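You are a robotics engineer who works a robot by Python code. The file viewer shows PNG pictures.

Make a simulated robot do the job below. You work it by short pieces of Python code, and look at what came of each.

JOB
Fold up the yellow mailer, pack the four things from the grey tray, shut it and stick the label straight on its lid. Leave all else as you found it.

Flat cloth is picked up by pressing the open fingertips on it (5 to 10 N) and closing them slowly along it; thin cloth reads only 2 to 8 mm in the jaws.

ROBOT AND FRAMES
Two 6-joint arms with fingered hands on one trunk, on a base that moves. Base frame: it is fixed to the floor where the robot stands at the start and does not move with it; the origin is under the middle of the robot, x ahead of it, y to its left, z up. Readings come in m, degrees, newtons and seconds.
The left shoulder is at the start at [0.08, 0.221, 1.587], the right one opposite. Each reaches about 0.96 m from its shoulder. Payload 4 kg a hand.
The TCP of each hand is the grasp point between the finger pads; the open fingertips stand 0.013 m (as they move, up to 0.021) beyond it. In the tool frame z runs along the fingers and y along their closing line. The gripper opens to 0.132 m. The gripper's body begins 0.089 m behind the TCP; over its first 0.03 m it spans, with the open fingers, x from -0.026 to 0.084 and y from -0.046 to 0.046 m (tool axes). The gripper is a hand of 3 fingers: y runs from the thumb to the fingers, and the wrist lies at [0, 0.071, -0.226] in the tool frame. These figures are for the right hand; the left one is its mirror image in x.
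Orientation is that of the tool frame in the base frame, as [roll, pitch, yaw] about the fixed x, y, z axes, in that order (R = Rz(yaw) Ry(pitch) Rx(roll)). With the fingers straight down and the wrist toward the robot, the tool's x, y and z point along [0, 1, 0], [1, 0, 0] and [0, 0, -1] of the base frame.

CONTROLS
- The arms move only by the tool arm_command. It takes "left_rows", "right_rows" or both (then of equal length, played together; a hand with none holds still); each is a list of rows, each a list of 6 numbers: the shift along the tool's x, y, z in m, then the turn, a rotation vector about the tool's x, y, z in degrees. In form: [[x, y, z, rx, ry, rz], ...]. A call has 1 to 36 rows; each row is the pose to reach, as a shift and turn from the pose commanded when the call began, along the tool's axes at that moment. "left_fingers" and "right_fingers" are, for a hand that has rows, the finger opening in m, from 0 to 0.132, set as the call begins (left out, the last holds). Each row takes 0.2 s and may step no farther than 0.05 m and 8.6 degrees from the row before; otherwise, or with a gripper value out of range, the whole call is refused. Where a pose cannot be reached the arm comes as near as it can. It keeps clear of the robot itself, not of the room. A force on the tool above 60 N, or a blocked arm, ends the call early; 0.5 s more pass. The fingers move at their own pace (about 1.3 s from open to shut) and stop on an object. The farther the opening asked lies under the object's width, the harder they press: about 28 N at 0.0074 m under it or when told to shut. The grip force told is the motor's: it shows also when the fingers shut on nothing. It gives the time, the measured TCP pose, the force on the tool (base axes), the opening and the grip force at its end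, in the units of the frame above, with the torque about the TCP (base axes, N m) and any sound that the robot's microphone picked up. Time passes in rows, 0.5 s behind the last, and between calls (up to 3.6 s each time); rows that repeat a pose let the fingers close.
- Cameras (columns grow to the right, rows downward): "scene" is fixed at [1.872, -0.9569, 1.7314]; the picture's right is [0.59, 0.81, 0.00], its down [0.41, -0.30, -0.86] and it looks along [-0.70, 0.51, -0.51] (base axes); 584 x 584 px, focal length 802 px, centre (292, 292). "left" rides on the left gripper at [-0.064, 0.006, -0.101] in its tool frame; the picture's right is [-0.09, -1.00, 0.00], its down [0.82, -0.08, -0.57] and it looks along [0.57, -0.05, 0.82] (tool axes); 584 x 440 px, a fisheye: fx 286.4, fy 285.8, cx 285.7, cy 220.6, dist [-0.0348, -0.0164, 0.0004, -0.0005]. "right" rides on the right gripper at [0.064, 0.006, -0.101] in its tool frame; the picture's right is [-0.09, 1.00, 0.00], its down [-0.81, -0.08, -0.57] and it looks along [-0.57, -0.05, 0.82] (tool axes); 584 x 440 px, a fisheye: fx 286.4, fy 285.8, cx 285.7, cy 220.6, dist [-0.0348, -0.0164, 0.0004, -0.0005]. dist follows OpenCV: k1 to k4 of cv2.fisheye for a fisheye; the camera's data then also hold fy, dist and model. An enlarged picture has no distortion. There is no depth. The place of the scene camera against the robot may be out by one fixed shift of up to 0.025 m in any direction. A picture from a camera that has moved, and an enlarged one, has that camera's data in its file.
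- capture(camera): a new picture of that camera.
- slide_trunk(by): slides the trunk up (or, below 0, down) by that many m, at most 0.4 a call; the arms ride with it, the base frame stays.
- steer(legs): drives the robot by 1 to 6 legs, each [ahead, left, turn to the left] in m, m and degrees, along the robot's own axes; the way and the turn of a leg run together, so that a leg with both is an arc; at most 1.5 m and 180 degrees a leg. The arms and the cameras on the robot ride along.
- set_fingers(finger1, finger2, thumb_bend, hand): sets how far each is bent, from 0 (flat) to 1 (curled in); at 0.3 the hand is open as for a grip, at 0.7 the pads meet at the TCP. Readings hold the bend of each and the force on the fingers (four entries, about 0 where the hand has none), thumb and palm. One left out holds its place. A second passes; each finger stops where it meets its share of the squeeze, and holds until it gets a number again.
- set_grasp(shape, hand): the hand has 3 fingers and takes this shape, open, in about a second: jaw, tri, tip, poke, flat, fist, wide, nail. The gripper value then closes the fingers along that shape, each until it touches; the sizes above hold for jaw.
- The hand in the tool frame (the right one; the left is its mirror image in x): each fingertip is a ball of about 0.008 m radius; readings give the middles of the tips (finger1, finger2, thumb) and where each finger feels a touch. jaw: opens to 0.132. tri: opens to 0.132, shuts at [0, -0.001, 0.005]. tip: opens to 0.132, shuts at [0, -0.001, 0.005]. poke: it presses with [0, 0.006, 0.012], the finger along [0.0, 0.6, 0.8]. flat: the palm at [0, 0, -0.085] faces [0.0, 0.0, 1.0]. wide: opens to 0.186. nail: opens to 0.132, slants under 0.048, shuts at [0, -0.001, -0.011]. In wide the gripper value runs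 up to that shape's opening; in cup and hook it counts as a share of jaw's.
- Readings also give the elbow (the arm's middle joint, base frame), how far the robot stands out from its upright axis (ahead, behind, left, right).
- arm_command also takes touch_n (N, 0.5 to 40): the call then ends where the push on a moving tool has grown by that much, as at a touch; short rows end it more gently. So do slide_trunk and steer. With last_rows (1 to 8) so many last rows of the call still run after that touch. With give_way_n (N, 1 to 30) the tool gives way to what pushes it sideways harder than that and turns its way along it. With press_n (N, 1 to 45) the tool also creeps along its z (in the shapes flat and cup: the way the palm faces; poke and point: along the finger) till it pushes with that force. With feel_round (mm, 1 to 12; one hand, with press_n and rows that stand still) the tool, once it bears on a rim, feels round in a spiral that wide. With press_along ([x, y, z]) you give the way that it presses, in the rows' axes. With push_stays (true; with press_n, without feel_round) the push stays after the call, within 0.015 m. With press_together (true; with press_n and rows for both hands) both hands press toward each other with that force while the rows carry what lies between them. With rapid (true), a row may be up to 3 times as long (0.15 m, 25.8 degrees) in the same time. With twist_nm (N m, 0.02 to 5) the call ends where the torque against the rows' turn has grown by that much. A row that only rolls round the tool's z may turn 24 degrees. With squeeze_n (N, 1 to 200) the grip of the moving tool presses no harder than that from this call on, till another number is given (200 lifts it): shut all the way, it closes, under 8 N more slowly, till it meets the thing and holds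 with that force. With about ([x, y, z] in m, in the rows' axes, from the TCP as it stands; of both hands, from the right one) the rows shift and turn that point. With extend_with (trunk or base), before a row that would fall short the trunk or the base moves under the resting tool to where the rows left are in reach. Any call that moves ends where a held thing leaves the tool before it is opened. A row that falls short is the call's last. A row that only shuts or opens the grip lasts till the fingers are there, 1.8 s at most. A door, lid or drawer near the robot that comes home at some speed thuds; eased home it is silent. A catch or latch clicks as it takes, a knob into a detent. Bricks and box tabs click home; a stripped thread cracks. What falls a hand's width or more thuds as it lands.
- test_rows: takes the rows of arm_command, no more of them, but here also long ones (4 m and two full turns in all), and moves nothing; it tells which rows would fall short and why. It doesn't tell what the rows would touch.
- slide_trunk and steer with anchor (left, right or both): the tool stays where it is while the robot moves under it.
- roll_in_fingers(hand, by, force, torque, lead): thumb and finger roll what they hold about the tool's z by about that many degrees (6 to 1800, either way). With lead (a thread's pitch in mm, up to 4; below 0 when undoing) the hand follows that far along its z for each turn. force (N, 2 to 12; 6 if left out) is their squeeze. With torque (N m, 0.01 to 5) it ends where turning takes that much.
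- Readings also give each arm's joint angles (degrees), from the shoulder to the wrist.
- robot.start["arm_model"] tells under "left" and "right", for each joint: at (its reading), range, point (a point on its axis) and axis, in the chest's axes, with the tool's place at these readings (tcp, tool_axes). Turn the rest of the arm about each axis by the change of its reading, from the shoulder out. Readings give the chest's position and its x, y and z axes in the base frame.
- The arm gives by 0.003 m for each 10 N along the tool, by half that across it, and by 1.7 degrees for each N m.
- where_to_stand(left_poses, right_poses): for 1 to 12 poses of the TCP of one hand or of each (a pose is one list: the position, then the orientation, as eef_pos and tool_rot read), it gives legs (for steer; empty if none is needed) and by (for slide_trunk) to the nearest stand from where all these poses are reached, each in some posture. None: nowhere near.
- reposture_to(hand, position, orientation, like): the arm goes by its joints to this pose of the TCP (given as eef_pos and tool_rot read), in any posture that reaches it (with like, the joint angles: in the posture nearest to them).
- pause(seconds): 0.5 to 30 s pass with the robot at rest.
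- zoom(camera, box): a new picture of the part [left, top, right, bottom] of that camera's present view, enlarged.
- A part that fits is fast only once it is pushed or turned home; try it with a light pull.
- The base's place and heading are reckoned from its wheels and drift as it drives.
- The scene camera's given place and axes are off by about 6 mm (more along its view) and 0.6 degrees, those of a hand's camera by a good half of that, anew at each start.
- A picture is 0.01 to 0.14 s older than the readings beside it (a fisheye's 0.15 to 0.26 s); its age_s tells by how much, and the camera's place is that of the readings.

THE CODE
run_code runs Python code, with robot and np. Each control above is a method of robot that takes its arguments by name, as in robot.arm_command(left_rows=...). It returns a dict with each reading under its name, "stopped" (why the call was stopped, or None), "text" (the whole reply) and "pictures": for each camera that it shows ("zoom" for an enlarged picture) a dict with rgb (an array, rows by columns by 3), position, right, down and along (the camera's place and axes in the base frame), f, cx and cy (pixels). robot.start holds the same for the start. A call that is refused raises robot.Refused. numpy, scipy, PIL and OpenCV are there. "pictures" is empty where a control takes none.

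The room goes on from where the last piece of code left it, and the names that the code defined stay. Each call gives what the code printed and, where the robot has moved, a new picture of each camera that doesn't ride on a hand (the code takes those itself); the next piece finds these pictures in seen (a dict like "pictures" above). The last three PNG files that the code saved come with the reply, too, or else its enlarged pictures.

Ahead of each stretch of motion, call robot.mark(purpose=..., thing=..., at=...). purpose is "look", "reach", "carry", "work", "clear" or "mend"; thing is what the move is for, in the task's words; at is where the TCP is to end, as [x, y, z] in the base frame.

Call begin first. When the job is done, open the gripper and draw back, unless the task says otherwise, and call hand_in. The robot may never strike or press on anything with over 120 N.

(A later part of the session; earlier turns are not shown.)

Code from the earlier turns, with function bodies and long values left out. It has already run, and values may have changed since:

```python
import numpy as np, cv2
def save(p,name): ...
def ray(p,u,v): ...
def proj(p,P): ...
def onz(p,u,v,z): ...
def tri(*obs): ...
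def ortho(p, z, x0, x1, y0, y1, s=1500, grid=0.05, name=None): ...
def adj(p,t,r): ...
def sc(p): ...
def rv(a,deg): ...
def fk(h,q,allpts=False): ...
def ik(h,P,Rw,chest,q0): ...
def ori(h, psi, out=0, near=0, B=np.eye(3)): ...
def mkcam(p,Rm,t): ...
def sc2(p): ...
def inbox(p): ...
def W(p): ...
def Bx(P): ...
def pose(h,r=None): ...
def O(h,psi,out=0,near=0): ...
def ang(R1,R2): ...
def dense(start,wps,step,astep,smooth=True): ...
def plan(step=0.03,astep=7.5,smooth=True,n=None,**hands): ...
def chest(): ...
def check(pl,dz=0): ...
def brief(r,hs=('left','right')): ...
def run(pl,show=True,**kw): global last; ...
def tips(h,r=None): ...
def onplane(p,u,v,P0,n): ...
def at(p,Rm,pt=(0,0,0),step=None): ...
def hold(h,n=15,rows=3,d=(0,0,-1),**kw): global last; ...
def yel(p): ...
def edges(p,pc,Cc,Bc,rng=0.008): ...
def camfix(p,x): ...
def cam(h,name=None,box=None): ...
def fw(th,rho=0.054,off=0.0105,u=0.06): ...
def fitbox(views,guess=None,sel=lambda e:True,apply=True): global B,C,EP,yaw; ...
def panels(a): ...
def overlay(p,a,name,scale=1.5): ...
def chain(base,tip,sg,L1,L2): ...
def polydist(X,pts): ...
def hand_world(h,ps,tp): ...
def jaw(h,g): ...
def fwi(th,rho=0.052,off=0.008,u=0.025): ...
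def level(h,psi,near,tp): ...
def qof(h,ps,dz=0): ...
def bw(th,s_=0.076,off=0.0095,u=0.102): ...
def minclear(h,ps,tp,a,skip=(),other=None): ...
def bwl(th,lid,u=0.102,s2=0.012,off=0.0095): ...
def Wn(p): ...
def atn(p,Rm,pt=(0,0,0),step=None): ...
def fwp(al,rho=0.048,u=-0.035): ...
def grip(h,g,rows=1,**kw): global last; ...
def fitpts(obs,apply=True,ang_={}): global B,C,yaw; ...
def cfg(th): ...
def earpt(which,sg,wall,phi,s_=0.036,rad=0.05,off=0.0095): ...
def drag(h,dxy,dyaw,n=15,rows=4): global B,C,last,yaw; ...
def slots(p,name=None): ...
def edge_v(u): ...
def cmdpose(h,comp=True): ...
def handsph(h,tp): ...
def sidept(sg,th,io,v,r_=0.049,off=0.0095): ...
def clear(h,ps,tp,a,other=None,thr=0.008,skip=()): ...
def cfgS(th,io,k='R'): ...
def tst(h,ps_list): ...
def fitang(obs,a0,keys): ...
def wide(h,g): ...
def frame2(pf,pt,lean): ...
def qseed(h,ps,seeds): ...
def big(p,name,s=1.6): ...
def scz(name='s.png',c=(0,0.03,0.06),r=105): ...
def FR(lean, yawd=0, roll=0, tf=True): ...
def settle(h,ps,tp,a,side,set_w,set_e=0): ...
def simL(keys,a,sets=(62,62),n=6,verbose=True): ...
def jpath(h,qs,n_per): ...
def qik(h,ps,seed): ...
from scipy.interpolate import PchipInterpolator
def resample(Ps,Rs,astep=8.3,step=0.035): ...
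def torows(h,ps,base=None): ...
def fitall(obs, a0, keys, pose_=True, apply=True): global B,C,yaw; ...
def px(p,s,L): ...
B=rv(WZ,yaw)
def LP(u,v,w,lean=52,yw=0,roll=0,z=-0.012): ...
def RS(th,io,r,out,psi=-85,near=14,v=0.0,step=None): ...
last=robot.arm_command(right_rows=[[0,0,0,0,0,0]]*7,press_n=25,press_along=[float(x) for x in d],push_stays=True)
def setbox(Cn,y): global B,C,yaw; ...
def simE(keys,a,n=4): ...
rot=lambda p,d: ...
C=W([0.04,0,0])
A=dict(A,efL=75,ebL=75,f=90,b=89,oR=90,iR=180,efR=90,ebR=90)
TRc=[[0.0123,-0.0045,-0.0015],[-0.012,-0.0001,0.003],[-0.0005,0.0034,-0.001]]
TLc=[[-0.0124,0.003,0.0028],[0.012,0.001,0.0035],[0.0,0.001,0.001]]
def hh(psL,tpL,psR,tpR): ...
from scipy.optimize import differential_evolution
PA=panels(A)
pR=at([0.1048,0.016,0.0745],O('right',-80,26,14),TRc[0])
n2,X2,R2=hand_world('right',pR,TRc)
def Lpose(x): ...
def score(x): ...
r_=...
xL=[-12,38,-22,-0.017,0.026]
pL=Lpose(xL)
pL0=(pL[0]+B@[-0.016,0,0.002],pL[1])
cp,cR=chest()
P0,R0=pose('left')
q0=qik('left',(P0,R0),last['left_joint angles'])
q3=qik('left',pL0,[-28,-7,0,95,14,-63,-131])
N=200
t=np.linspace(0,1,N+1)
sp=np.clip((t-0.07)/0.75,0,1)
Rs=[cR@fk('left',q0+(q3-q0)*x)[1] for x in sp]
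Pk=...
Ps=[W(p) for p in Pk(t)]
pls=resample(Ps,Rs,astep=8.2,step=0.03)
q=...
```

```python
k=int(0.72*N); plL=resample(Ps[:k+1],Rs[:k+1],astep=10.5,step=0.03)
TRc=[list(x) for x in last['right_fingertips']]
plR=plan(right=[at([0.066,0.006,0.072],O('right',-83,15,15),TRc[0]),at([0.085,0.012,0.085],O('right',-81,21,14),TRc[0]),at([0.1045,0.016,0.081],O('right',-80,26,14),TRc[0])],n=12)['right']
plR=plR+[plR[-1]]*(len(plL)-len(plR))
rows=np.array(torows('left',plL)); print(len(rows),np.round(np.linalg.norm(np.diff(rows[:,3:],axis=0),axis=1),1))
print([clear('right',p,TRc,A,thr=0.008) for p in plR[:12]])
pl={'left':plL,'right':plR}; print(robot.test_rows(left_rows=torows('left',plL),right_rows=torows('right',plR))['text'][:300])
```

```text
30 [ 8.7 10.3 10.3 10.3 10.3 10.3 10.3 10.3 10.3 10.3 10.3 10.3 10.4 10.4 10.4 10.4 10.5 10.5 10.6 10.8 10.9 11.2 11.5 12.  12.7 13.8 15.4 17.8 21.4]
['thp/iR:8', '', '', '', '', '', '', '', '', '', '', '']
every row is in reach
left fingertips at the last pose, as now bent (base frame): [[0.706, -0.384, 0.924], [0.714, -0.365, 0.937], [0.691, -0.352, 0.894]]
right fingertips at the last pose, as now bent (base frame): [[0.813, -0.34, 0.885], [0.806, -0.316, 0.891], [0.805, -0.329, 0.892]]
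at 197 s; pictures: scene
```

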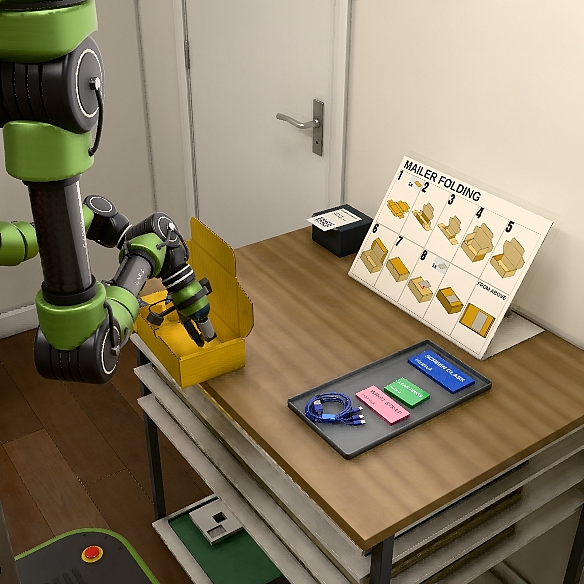

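```python
robot.mark(purpose='mend',thing='tabs of the right side wall of the yellow mailer',at=[float(x) for x in pL[0]])
run(pl,left_fingers=0.0,rapid=True); print(tips('left'),tips('right'),last['left_joint angles'],last['left_fingertips'],last['right_fingertips'])
pl_=cam('left'); pr_=cam('right'); overlay(pl_,A,'l.png',1.8); big(pr_,'r.png',2); pz=scz('s.png',c=(-0.0,0.02,0.04),r=105)
```

```text
left tcp [-0.1375 -0.0095  0.0498] F [0.3736 0.2459 0.1   ] w 0.0114 ff [0.1, 0.0, 0.0, 0.1, 0.0, 0.0]
right tcp [0.0537 0.0113 0.0532] F [-0.1632 -0.3215 -1.    ] w 0.0003 ff [0.1, 0.1, 0.0, 0.1, 0.0, 0.0]
t 198.8 stopped stopped in row 3 (left hand): the held thing left the tool; the commanded pose is now the measured one ["left joints allow a turn about the tool's z of: [70.0, -10.0]", "right joints allow a turn about the tool's z of: [20.0, -120.0]", 'stopped in row 3 (left hand): the held thing left the tool; the commanded pose is now the measured one']
[[-0.1418 -0.0233  0.037 ]
 [-0.127  -0.0303  0.0553]
 [-0.1333  0.0031  0.0482]] [[ 0.0602 -0.0001  0.0501]
 [ 0.0522  0.0236  0.0538]
 [ 0.0505  0.0111  0.0547]] [25.2, -11.9, 0.0, 94.3, 62.8, -76.6, 151.5] [[-0.0119, 0.0142, 0.0055], [0.012, 0.0198, 0.0062], [0.0006, -0.0129, 0.0034]] [[0.0123, -0.0054, -0.0014], [-0.012, -0.0001, 0.0031], [-0.0005, 0.0034, -0.001]]
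at 202 s; pictures: scene, l.png, r.png, s.png
```

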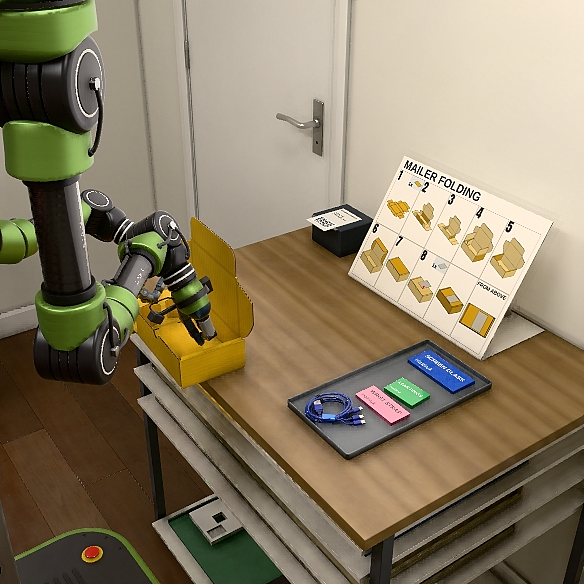

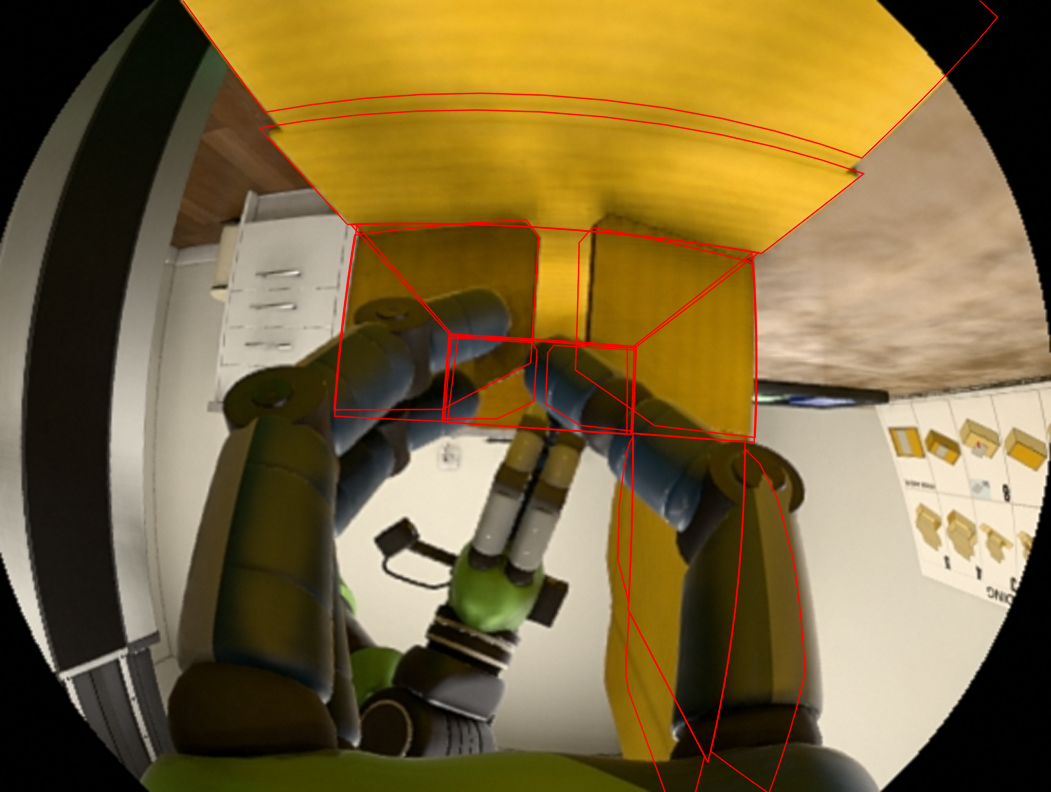

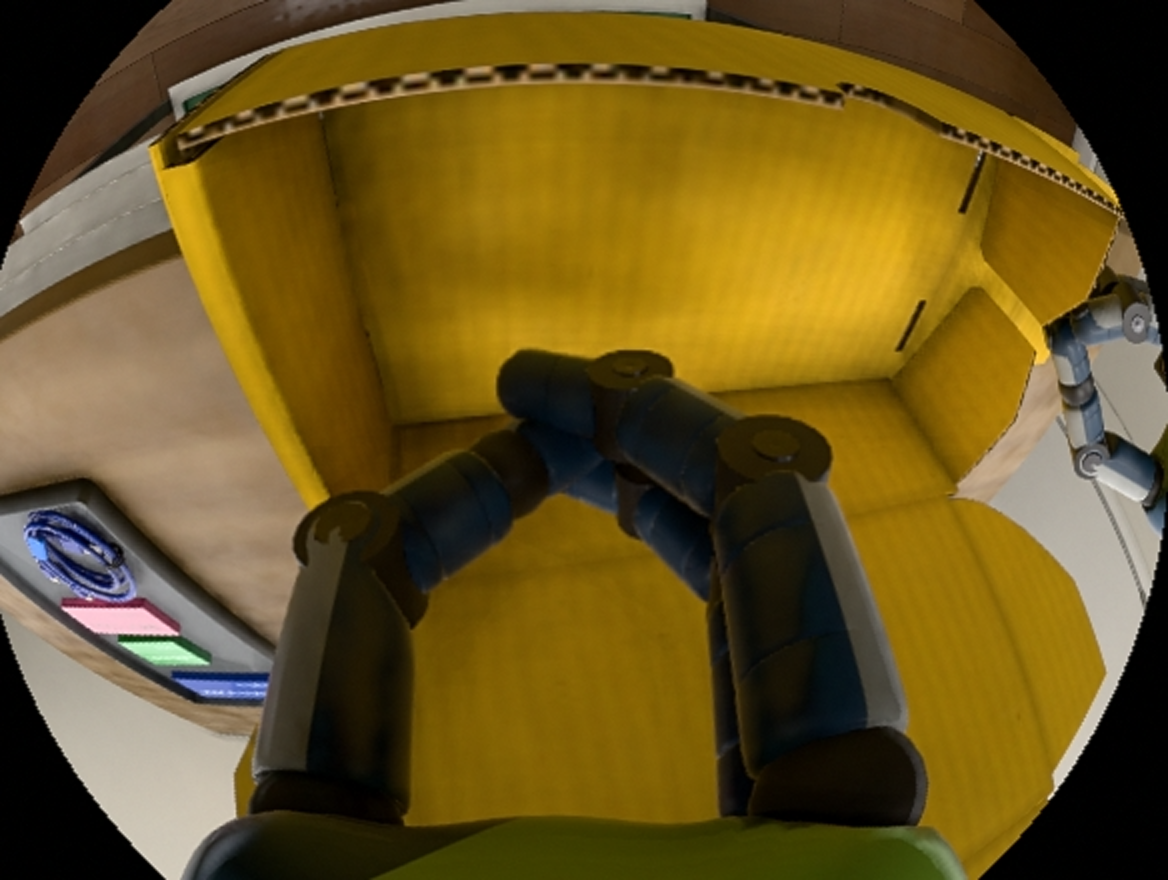

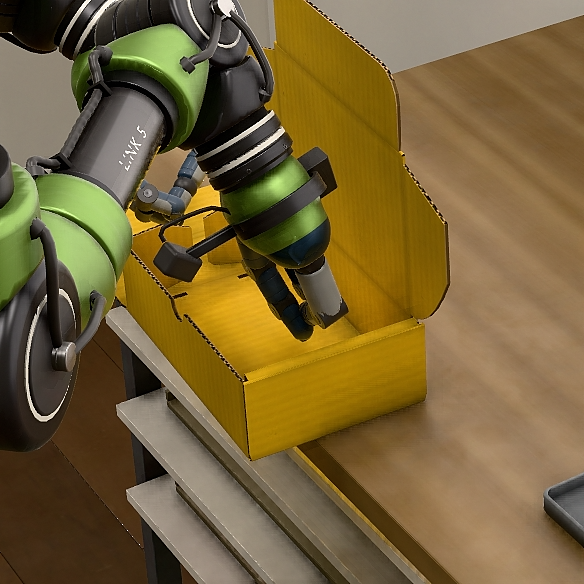

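```python
A=dict(A,efL=75,ebL=68)
cp,cR=chest(); P0,R0=pose('left'); q0=qik('left',(P0,R0),last['left_joint angles'])
sp=np.clip((t-0.03)/0.79,0,1)
Rs=[cR@fk('left',q0+(q3-q0)*x)[1] for x in sp]
Pk=PchipInterpolator([0,0.05,0.14,0.45,0.72,0.86,1],np.array([Bx(P0),[-0.152,-0.011,0.075],[-0.158,-0.015,0.107],[-0.11,-0.025,0.12],[-0.01,-0.02,0.11],[0.05,-0.02,0.075],Bx(pL0[0])]))
Ps=[W(p) for p in Pk(t)]
k=int(0.71*N); plL=resample(Ps[:k+1],Rs[:k+1],astep=10.5,step=0.03)
plR=plan(right=[at([0.066,0.006,0.072],O('right',-83,15,15),TRc[0]),at([0.085,0.012,0.085],O('right',-81,21,14),TRc[0]),at([0.1045,0.016,0.081],O('right',-80,26,14),TRc[0])],n=12)['right']
plR=plR+[plR[-1]]*(len(plL)-len(plR))
rows=np.array(torows('left',plL)); print(len(rows),np.linalg.norm(np.diff(rows[:,3:],axis=0),axis=1).max(),[c for c in [clear('left',p,TLc,A,thr=0.012) for p in plL] if c])
pl={'left':plL,'right':plR}
run(pl,left_fingers=0.0,rapid=True); print(tips('left'),tips('right'),last['left_joint angles'],last['left_fingertips'],last['right_fingertips'])
pl_=cam('left'); pr_=cam('right'); overlay(pl_,A,'l.png',1.8); big(pr_,'r.png',2); pz=scz('s.png',c=(-0.0,0.02,0.04),r=105)
```

```text
29 20.746692080179507 []
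left tcp [-0.1006 -0.0239  0.1184] F [-0.3688  0.5604 -0.5   ] w 0.0 ff [0.0, 0.0, 0.1, 0.1, 0.1, 0.0]
right tcp [0.0981 0.0267 0.0877] F [-0.4492 -0.4563 -0.2   ] w 0.0003 ff [0.1, 0.0, 0.1, 0.0, 0.0, 0.0]
t 208.7 stopped None ["left hand out of reach, approached as far as the arm can: row 20 (row 20: the arm would meet the robot's body; short by 0.004 m and 7.0 degrees)", "left joints allow a turn about the tool's z of: [180.0, 0.0]", "right joints allow a turn about the tool's z of: [40.0, -80.0]"]
[[-0.0902 -0.0229  0.1243]
 [-0.1102 -0.0183  0.1127]
 [-0.1014 -0.0239  0.1195]] [[0.1054 0.0164 0.083 ]
 [0.0949 0.0386 0.0887]
 [0.0954 0.026  0.09  ]] [11.1, -37.0, 0.0, 122.4, 37.9, -77.1, -25.2] [[-0.0117, 0.0011, 0.0025], [0.0118, 0.0021, 0.0034], [0.0001, 0.0012, -0.0007]] [[0.0123, -0.0054, -0.0014], [-0.012, -0.0001, 0.0031], [-0.0005, 0.0034, -0.001]]
at 212 s; pictures: scene, l.png, r.png, s.png
```

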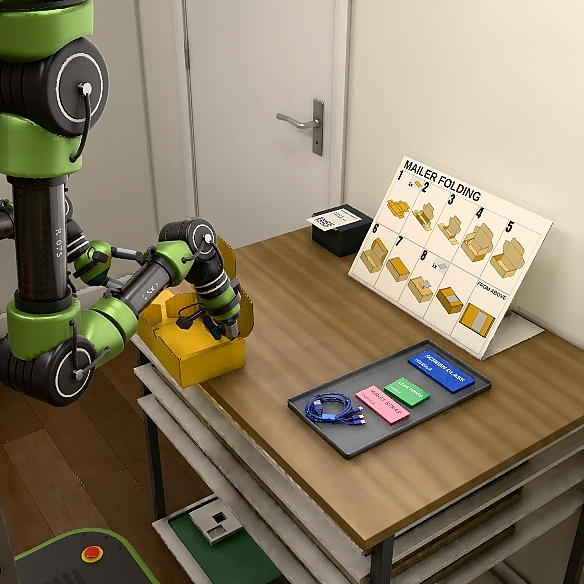

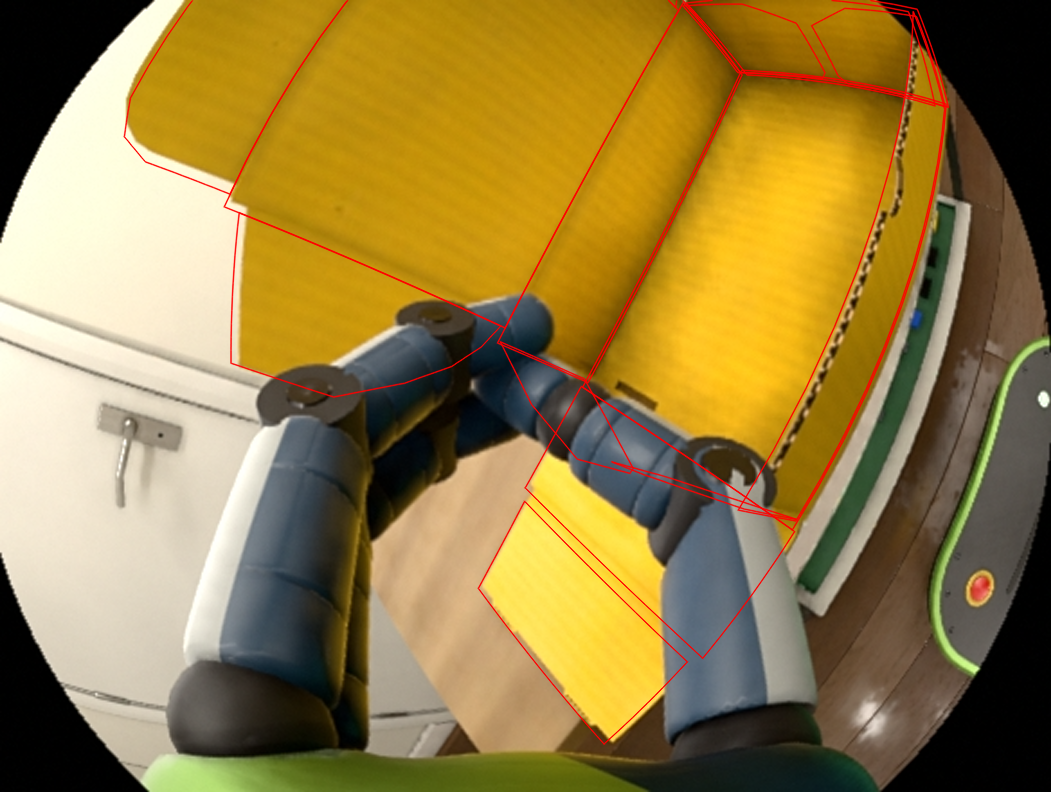

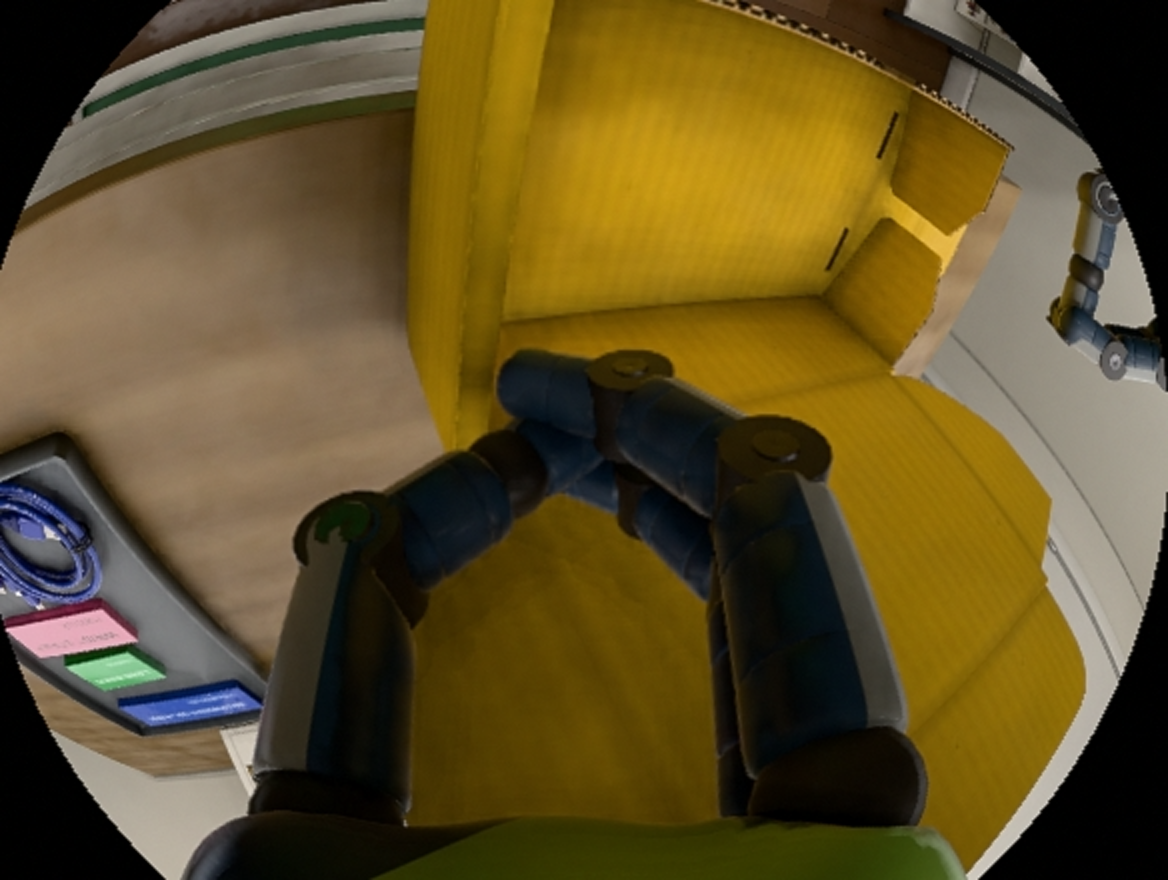

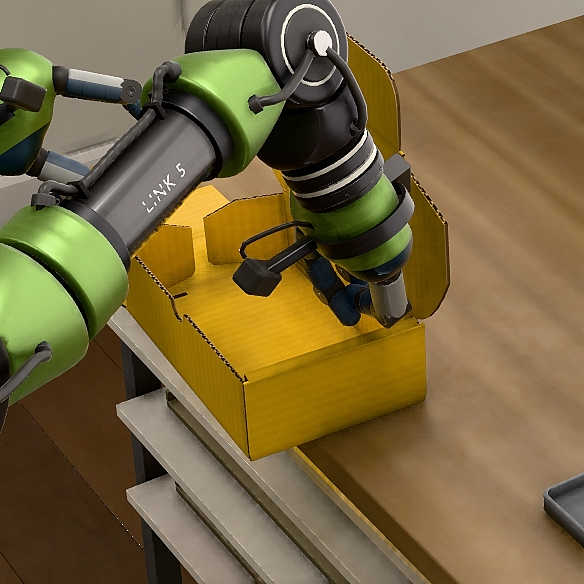

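```python
E=np.array([Bx(onz(pr_,u/2,v/2,C[2]+w)) for (u,v,w) in ((497,5,0.0655),(553,5,0.0675),(470,270,0.0655),(507,270,0.0675),(460,400,0.0655))]); print(E)
cp,cR=chest(); P0,R0=pose('left'); q0=qik('left',(P0,R0),last['left_joint angles'])
pm=(W([0.01,-0.02,0.108]),Rs[int(0.74*N)]); qm=qik('left',pm,[0,-20,0,113,27,-77,-104]); print(q0,qm)
ps,qq=jpath('left',[q0,qm],[12])
for p,q in zip(ps,qq): print(np.round(Bx(p[0]),3),np.round(q),hh(p,TLc,pR,TRc)[0],clear('left',p,TLc,A,thr=0.02))
print(tst('left',ps))
```

```text
[[ 0.1151 -0.0569  0.0655]
 [ 0.1058 -0.058   0.0675]
 [ 0.1135 -0.0002  0.0655]
 [ 0.1059 -0.0006  0.0675]
 [ 0.1135  0.0382  0.0655]]
[ 10.2082 -36.2859   0.     121.6882  37.6961 -76.6089 -24.3892] [  -8.7384  -16.2485    0.      112.1405   23.1715  -76.1456 -113.0373]
[-0.088 -0.017  0.122] [  9. -35.   0. 121.  36. -77. -32.] 148 
[-0.076 -0.012  0.126] [  7. -33.   0. 120.  35. -77. -39.] 134 
[-0.063 -0.009  0.128] [  5. -31.   0. 119.  34. -76. -47.] 122 
[-0.05  -0.007  0.129] [  4. -30.   0. 119.  33. -76. -54.] 110 
[-0.038 -0.007  0.13 ] [  2. -28.   0. 118.  32. -76. -61.] 99 
[-0.027 -0.008  0.129] [  1. -26.   0. 117.  30. -76. -69.] 90 
[-0.018 -0.01   0.127] [ -1. -25.   0. 116.  29. -76. -76.] 81 
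[-0.009 -0.012  0.125] [ -2. -23.   0. 115.  28. -76. -83.] 75 
[-0.002 -0.015  0.121] [ -4. -21.   0. 115.  27. -76. -91.] 69 
[ 0.004 -0.017  0.117] [ -6. -20.   0. 114.  26. -76. -98.] 62 
[ 0.008 -0.019  0.113] [  -7.  -18.    0.  113.   24.  -76. -106.] 57 
[ 0.01  -0.02   0.108] [  -9.  -16.    0.  112.   23.  -76. -113.] 53 
every row is in reach
at 214 s; pictures: scene
```

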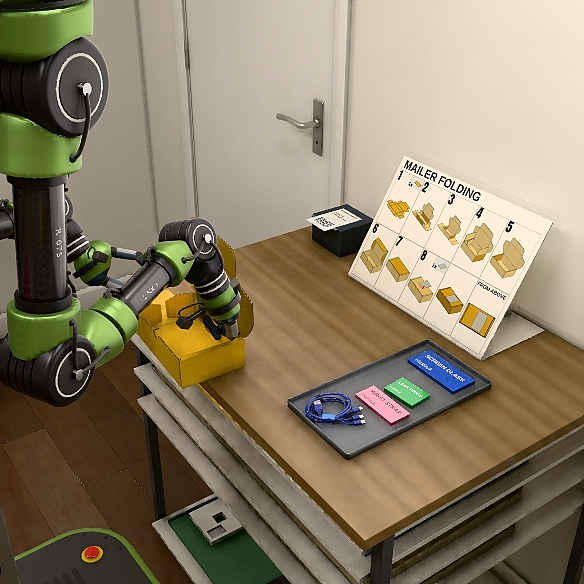

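```python
plL=resample([P0]+[p[0] for p in ps],[R0]+[p[1] for p in ps],astep=8.2,step=0.03)
plR=plan(right=[at([0.1088,0.016,0.0765],O('right',-80,26,14),TRc[0])],n=4)['right']; plR=plR+[plR[-1]]*(len(plL)-len(plR))
pl={'left':plL,'right':plR}; t_=robot.test_rows(left_rows=torows('left',plL),right_rows=torows('right',plR))['text']; print(t_[:200])
if t_.startswith('every'):
    run(pl); print(tips('right'))
    robot.mark(purpose='work',thing='top of the right side wall of the yellow mailer',at=[float(x) for x in pose('right')[0]])
    hold('right',20,rows=5); print([Bx(pose('right')[0]+pose('right')[1]@np.array(t)) for t in last.get('right_touch',[]) if t])
pl_=cam('left'); pr_=cam('right'); overlay(pl_,A,'l.png',1.8); big(pr_,'r.png',2)
```

```text
every row is in reach
left fingertips at the last pose, as now bent (base frame): [[0.713, -0.374, 0.907], [0.724, -0.356, 0.919], [0.716, -0.365, 0.914]]
right fingertips at the last pose, as now ben
left tcp [ 0.0097 -0.0201  0.1084] F [0.3618 0.3452 0.3   ] w 0.0 ff [0.0, 0.0, 0.1, 0.1, 0.0, 0.1]
right tcp [0.0994 0.0267 0.0803] F [-0.0993 -0.0118 -0.1   ] w 0.0003 ff [0.1, 0.1, 0.0, 0.0, 0.0, 0.0]
t 220.1 stopped None ["left joints allow a turn about the tool's z of: [40.0, -60.0]", "right joints allow a turn about the tool's z of: [50.0, -80.0]"]
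[[0.1067 0.0164 0.0756]
 [0.0962 0.0387 0.0813]
 [0.0967 0.0261 0.0826]]
right tcp [0.0999 0.0281 0.0755] F [ 1.9317  1.539  19.5   ] w 0.0003 ff [40.7, 0.1, 0.0, 0.1, 0.0, 0.0]
t 221.6 stopped None ["right joints allow a turn about the tool's z of: [50.0, -80.0]"]
[[0.106  0.0176 0.0721]
 [0.0923 0.0403 0.0757]
 [0.0965 0.0269 0.077 ]]
[array([0.1028, 0.0197, 0.0685])]
at 223 s; pictures: scene, l.png, r.png
```

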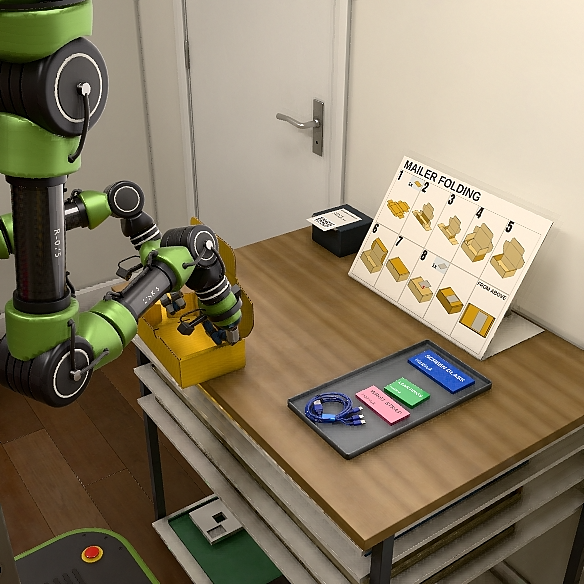

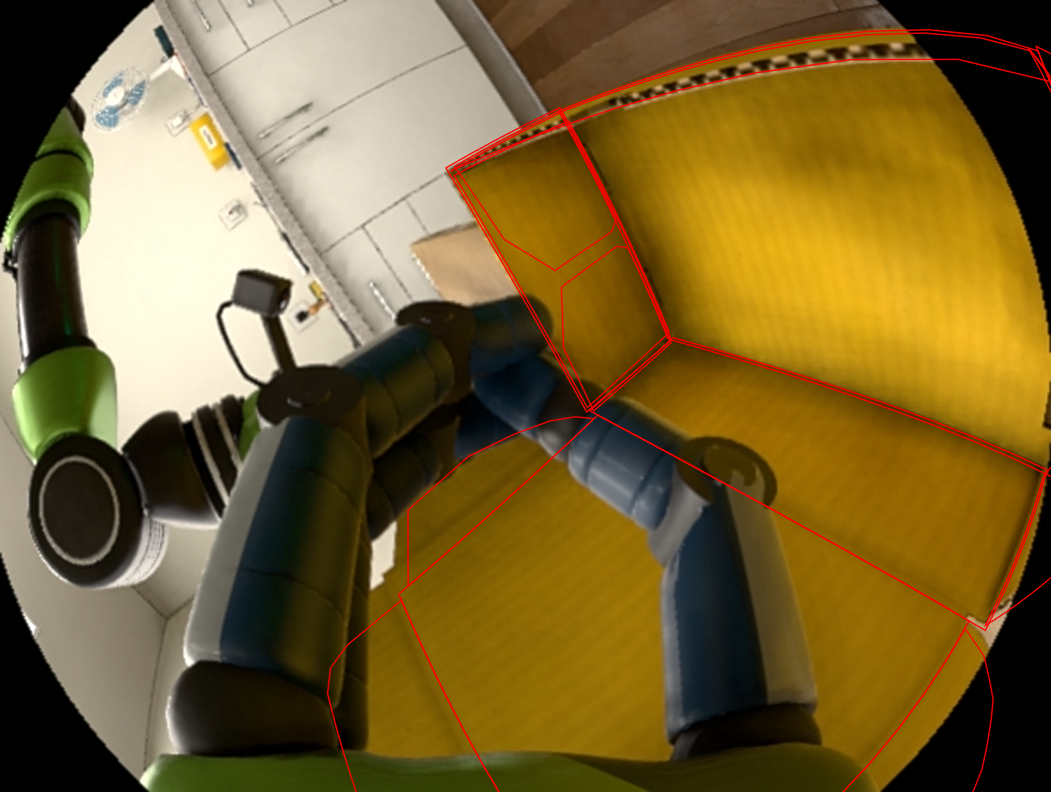

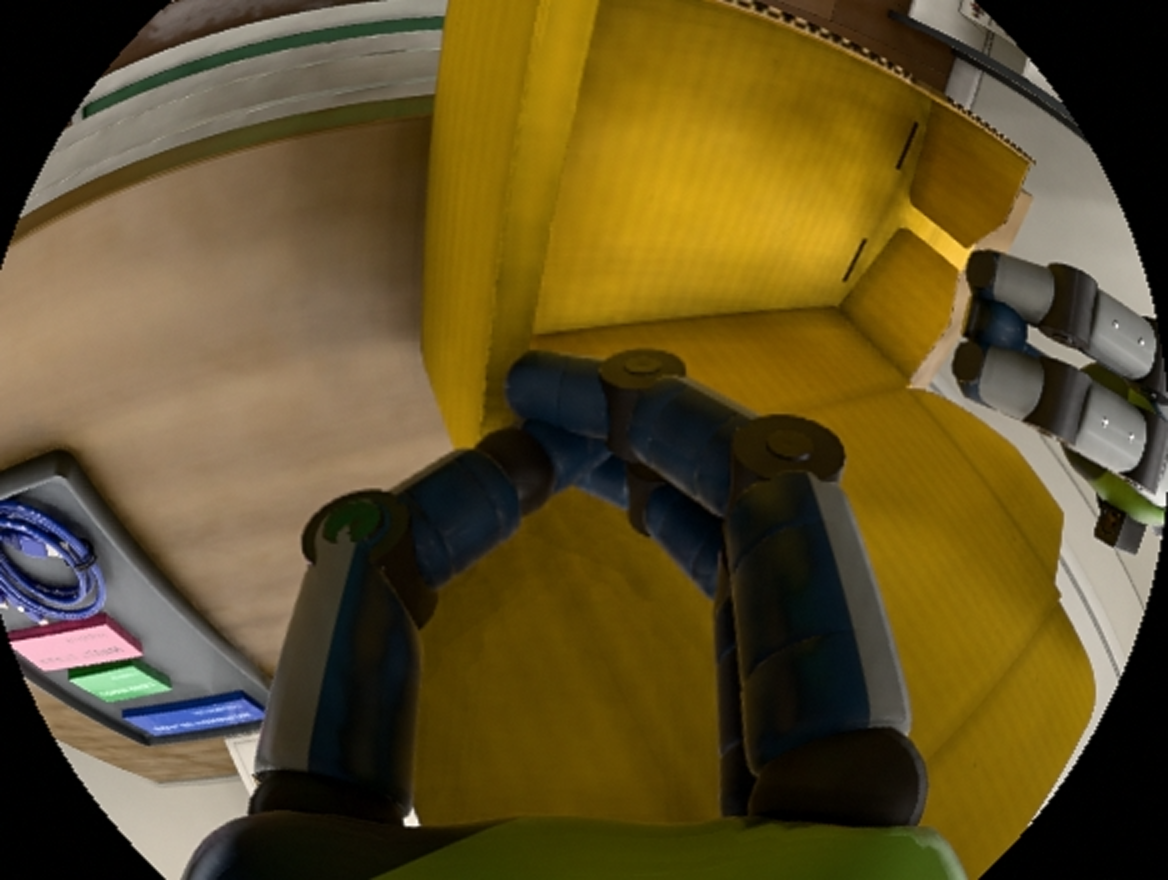

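```python
TLc=[list(x) for x in last['left_fingertips']]; pL=Lpose(xL); pL0=(pL[0]+B@[-0.008,0,0.001],pL[1])
pl=plan(left=[(W([0.046,-0.02,0.078]),Rs[int(0.85*N)]),(W([0.062,-0.02,0.045]),pL[1]),pL0],step=0.02); check(pl)
psR=pose('right')
for p in pl['left']: print(np.round(Bx(p[0]),3),hh(p,TLc,psR,last['right_fingertips']),clear('left',p,TLc,A,thr=0.014))
robot.mark(purpose='reach',thing='inner right wall of the yellow mailer',at=[float(x) for x in pL0[0]])
run(pl); brief(last,['right']); print(tips('left'))
pl_=cam('left'); big(pl_,'l.png',2); pr_=cam('right'); big(pr_,'r.png',2)
```

```text
left rows 8 err 0.0 min margin (35, array([ -11.,  -15.,    0.,  112.,   22.,  -76., -118.])) end [ -26.   -7.    0.   95.   15.  -62. -133.]
every row is in reach
left fingertips at the last pose, as now bent (base frame): [[0.771, -0.375, 0.818], [0.791, -0.369, 0.831], [0.78, -0.371, 0.827]]
[ 0.016 -0.021  0.108] (46, 'f2T', 'f1p') 
[ 0.023 -0.021  0.103] (38, 'f2T', 'f1p') 
[ 0.031 -0.02   0.095] (32, 'f2T', 'f1p') 
[ 0.039 -0.02   0.087] (28, 'f2d', 'f1p') 
[ 0.047 -0.02   0.076] (27, 'f2d', 'f1p') 
[ 0.056 -0.02   0.059] (28, 'f2T', 'f1d') 
[ 0.064 -0.02   0.04 ] (28, 'f2p', 'f1p') 
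[ 0.073 -0.019  0.023] (29, 'f2p', 'f1p') f1T/base:7 f1T/table:9 f2T/iR:10 f2T/efR:11 f2d/iR:12 f2d/efR:13 palm/l:13
left tcp [ 0.0758 -0.0197  0.0226] F [0.0166 0.7069 0.1   ] w 0.0 ff [0.1, 0.0, 0.1, 0.0, 0.1, 0.0]
t 227.2 stopped None ["left joints allow a turn about the tool's z of: [30.0, -90.0]"]
right tcp [0.1    0.0282 0.0754] F [ 0.4917 -0.7471 21.3   ] w 0.0003 ff [42.9, 0.1, 0.0, 0.0, 0.0, 0.0]
t 227.2 stopped None ["left joints allow a turn about the tool's z of: [30.0, -90.0]"]
[[ 0.0684 -0.0262  0.0157]
 [ 0.0874 -0.0176  0.0267]
 [ 0.0756 -0.0204  0.0237]]
at 229 s; pictures: scene, l.png, r.png
```

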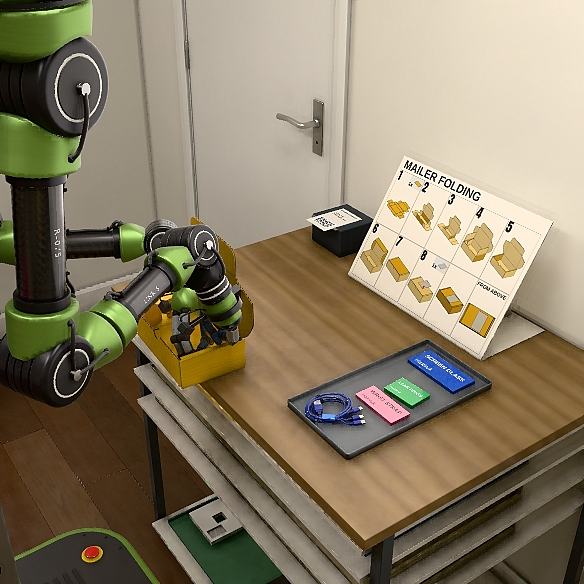

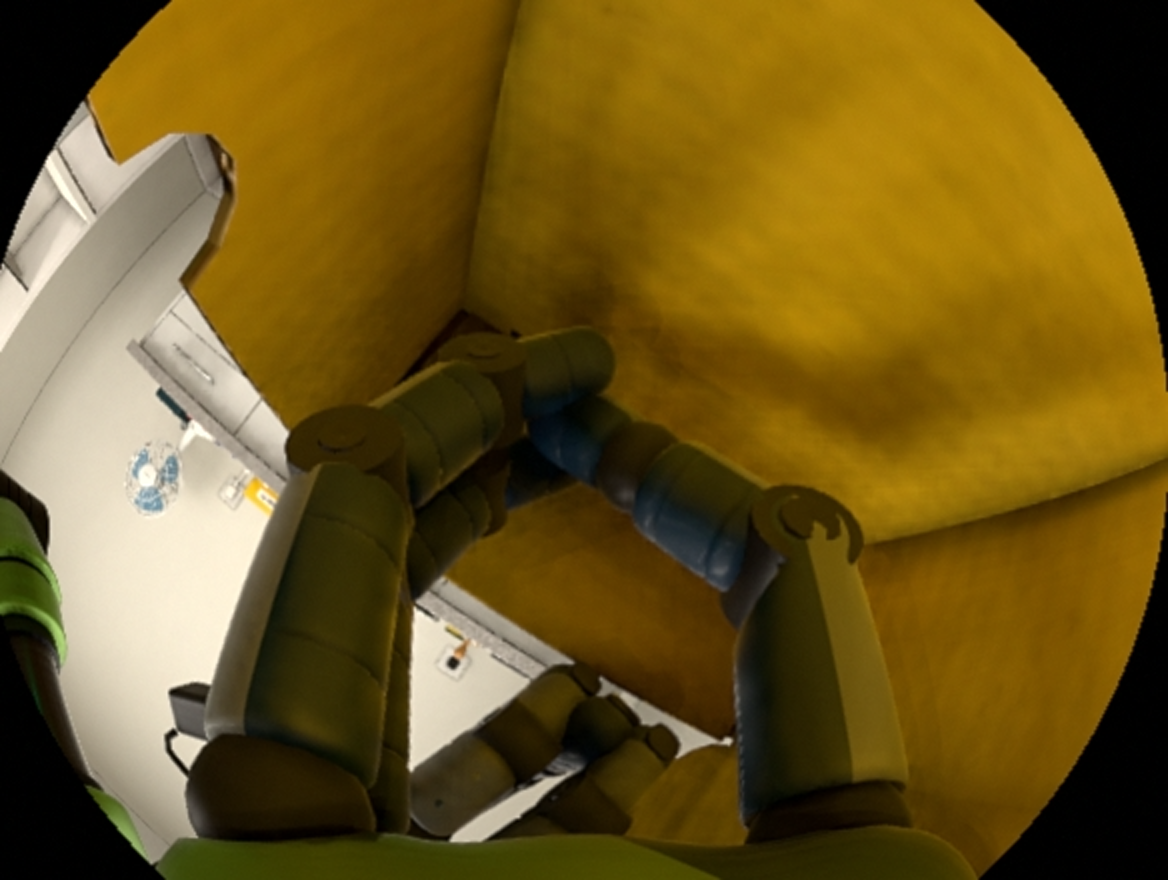

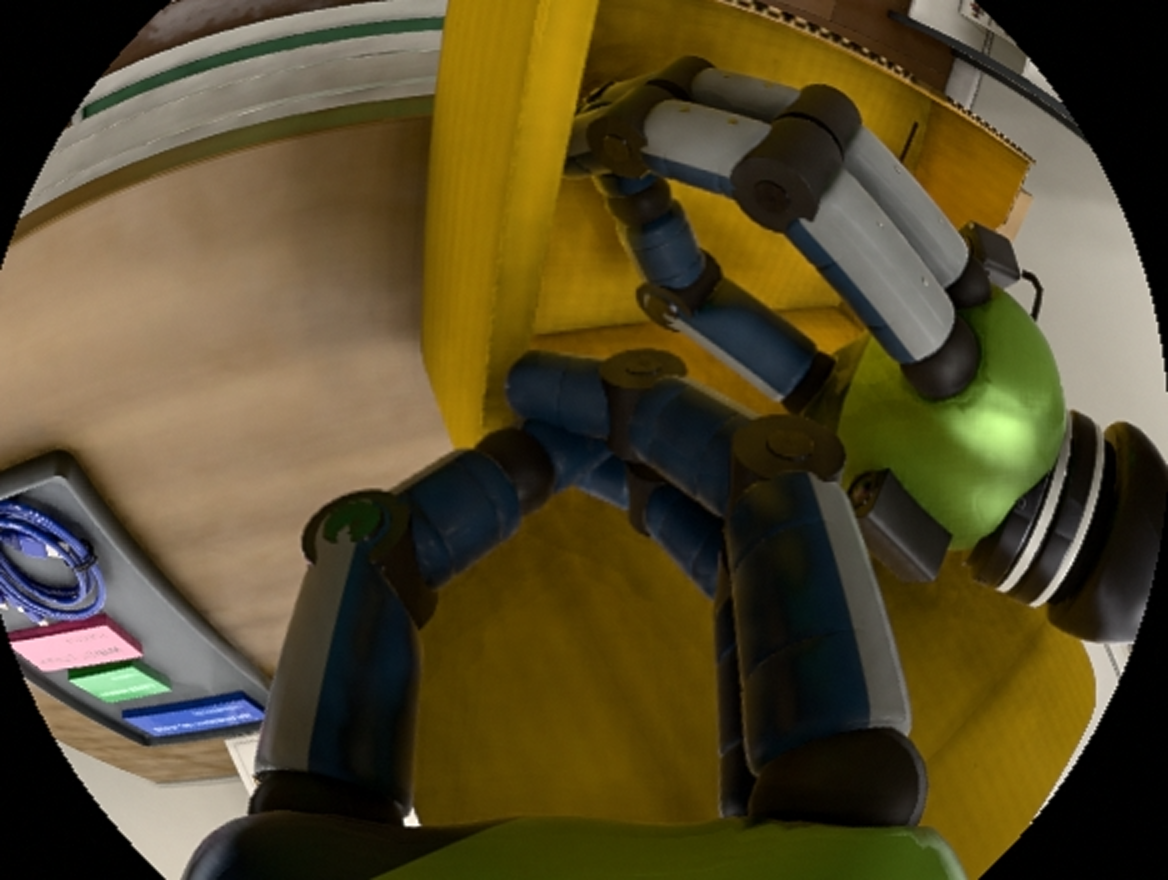

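```python
P0,R0=pose('left'); d=R0.T@(B@np.array([1.,0,0])); 
robot.mark(purpose='work',thing='inner right wall of the yellow mailer',at=[float(x) for x in P0+B@[0.008,0,0]])
rows=[[float(x) for x in np.r_[d*s_,0,0,0]] for s_ in (0.003,0.005,0.005,0.005,0.005,0.005,0.005,0.005)]
last=robot.arm_command(left_rows=rows,press_n=9,press_along=[float(x) for x in d]); brief(last); print(tips('left'),tips('right'),last.get('left_touch'))
pl_=cam('left'); big(pl_,'l.png',2); pr_=cam('right'); big(pr_,'r.png',2); z1=cam('left','z1.png',[205,130,305,230])
```

```text
left tcp [ 0.0892 -0.0204  0.023 ] F [ 0.1347 -0.2861 -0.8   ] w 0.0 ff [0.0, 0.0, 0.0, 0.1, 0.0, 0.0]
right tcp [0.1004 0.0283 0.0668] F [ 1.2484  1.357  19.2   ] w 0.0003 ff [0.0, 0.1, 0.1, 0.1, 37.6, 0.0]
t 232.1 stopped None ["left joints allow a turn about the tool's z of: [30.0, -90.0]"]
[[ 0.0818 -0.027   0.0161]
 [ 0.1    -0.0174  0.0277]
 [ 0.089  -0.0212  0.0241]] [[0.1031 0.0178 0.0614]
 [0.0933 0.0396 0.0682]
 [0.097  0.0271 0.0683]] None
at 233 s; pictures: scene, l.png, r.png, z1.png
```

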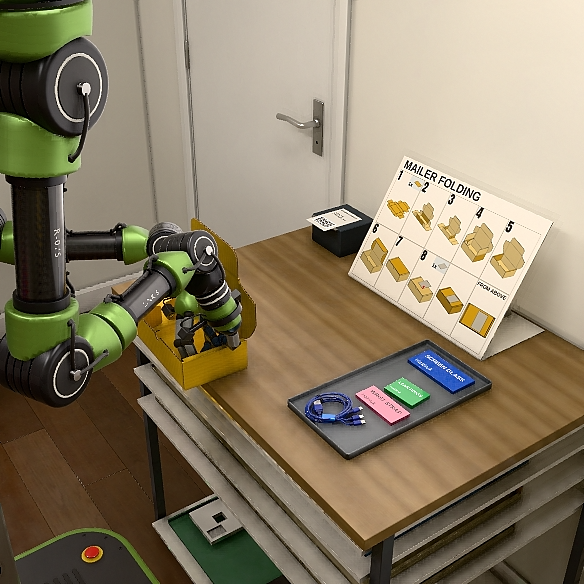

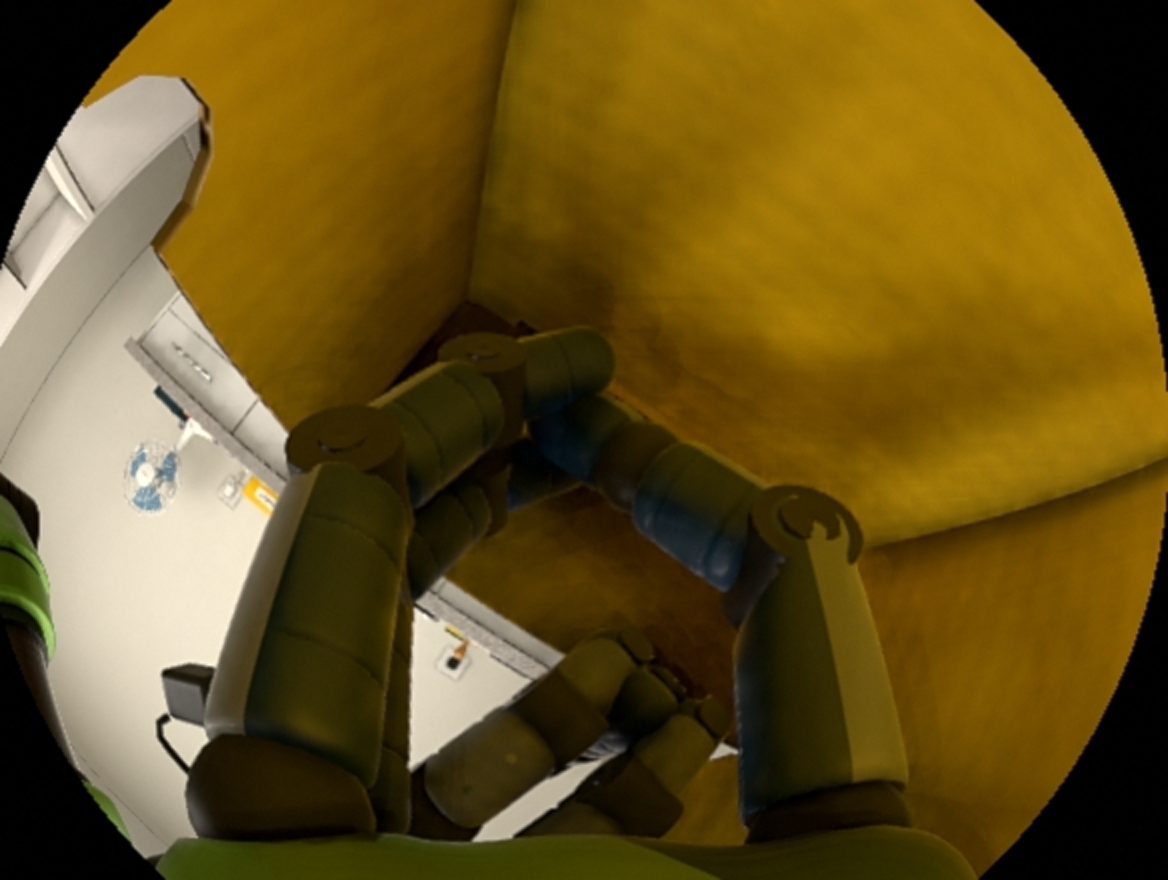

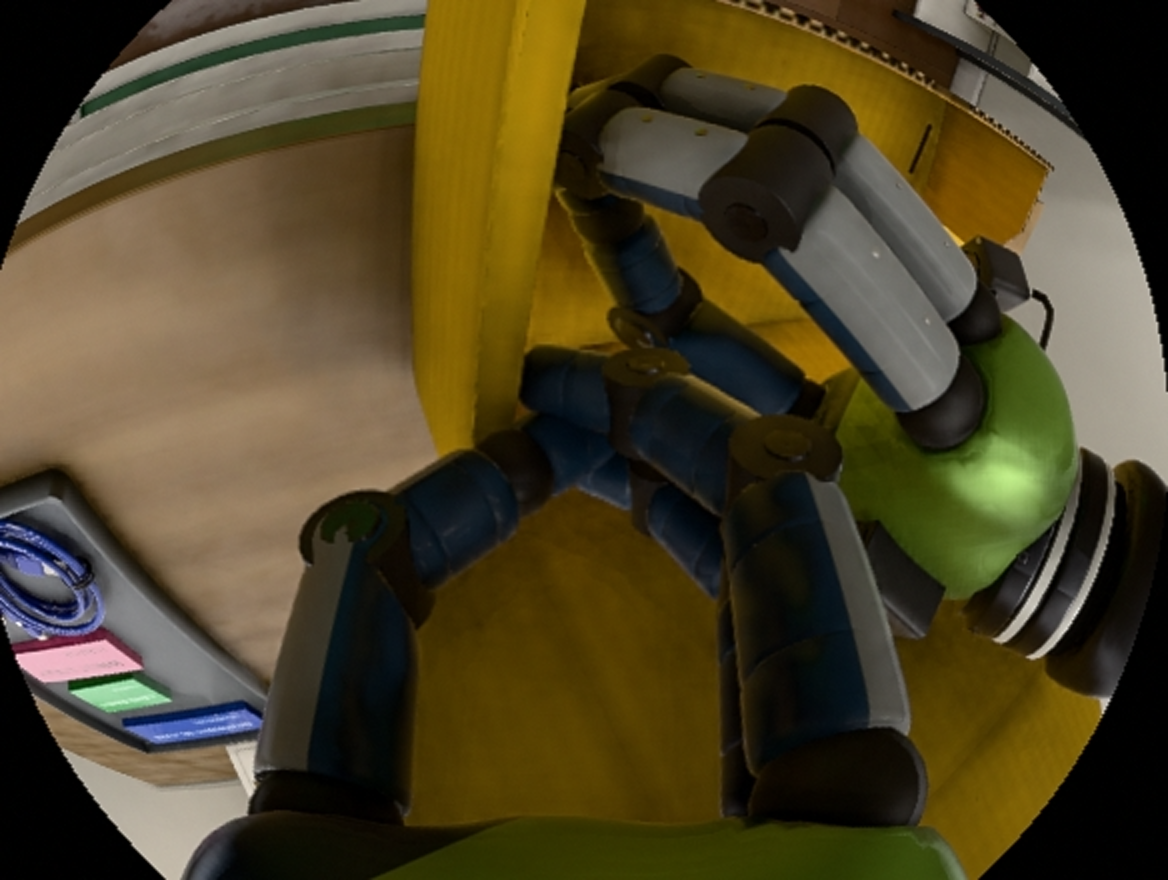

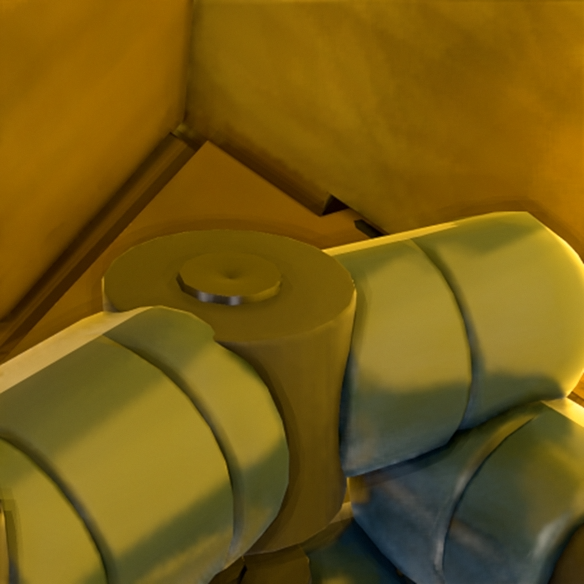

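```python
print(last['text'])
P_,R_=pose('right'); print([Bx(P_+R_@np.array(t)) for t in last.get('right_touch',[]) if t])
z1=cam('left','z1.png',[235,138,285,188]); z2=cam('left','z2.png',[290,180,380,270]); z3=cam('left','z3.png',[290,290,390,390])
```

```text
clock: 232.1
left_eef_pos: [0.7942, -0.3731, 0.8267]
left_tool_rot: [146.6, -28.5, 21.6]
left_wrist_force: [0.1, -0.3, -0.8]
left_mean force: [-2.82, -0.45, 0.19]
left_ft_torque: [0.02, 0.0, -0.02]
left_gripper_width: 0.0
left_finger_force: 27.9
left_shape: wide
left_bend: [0.73, 0.73, 0.73]
left_finger forces: [0.0, 0.0, 0.0, 0.1, 0.0, 0.0]
left_fingertips: [[-0.0117, 0.0011, 0.0025], [0.0119, 0.0015, 0.0023], [0.0001, 0.0012, -0.0007]]
left_joint angles: [-29.1, -7.1, 0.0, 95.5, 13.1, -62.0, -129.7]
left_elbow: [0.4996, -0.6464, 1.0736]
right_eef_pos: [0.8111, -0.3261, 0.8705]
right_tool_rot: [156.8, 18.7, -87.4]
right_wrist_force: [1.4, 1.2, 19.2]
right_mean force: [1.0, 0.0, 13.96]
right_still pressing with: 20
right_ft_torque: [-0.03, -0.26, 0.01]
right_gripper_width: 0.0003
right_finger_force: 13.2
right_shape: jaw
right_bend: [0.75, 0.72, 0.71]
right_finger forces: [0.0, 0.1, 0.1, 0.1, 37.6, 0.0]
right_fingertips: [[0.0119, -0.0015, 0.0011], [-0.0121, 0.0037, 0.0044], [0.0001, 0.0039, -0.0001]]
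right_touch: [-, -, [0.0027, -0.0037, -0.002]]
right_joint angles: [-24.5, -17.3, 0.0, 115.4, -22.3, -86.8, -67.8]
right_elbow: [0.9734, -0.7171, 1.0802]
left joints allow a turn about the tool's z of: [30.0, -90.0]
trunk travel left (down, up): [-0.703, 0.137]
robot x, y, heading: [0.7189, -0.7222, 88.7]
stands out: [0.446, 0.29, 0.318, 0.319]
chest position: [0.7205, -0.723, 1.4512]
chest axes: [[0.0245, 0.9997, 0.0], [-0.9997, 0.0245, 0.0], [0.0, 0.0, 1.0]]
[array([0.105 , 0.0263, 0.0663])]
at 233 s; pictures: z1.png, z2.png, z3.png
```

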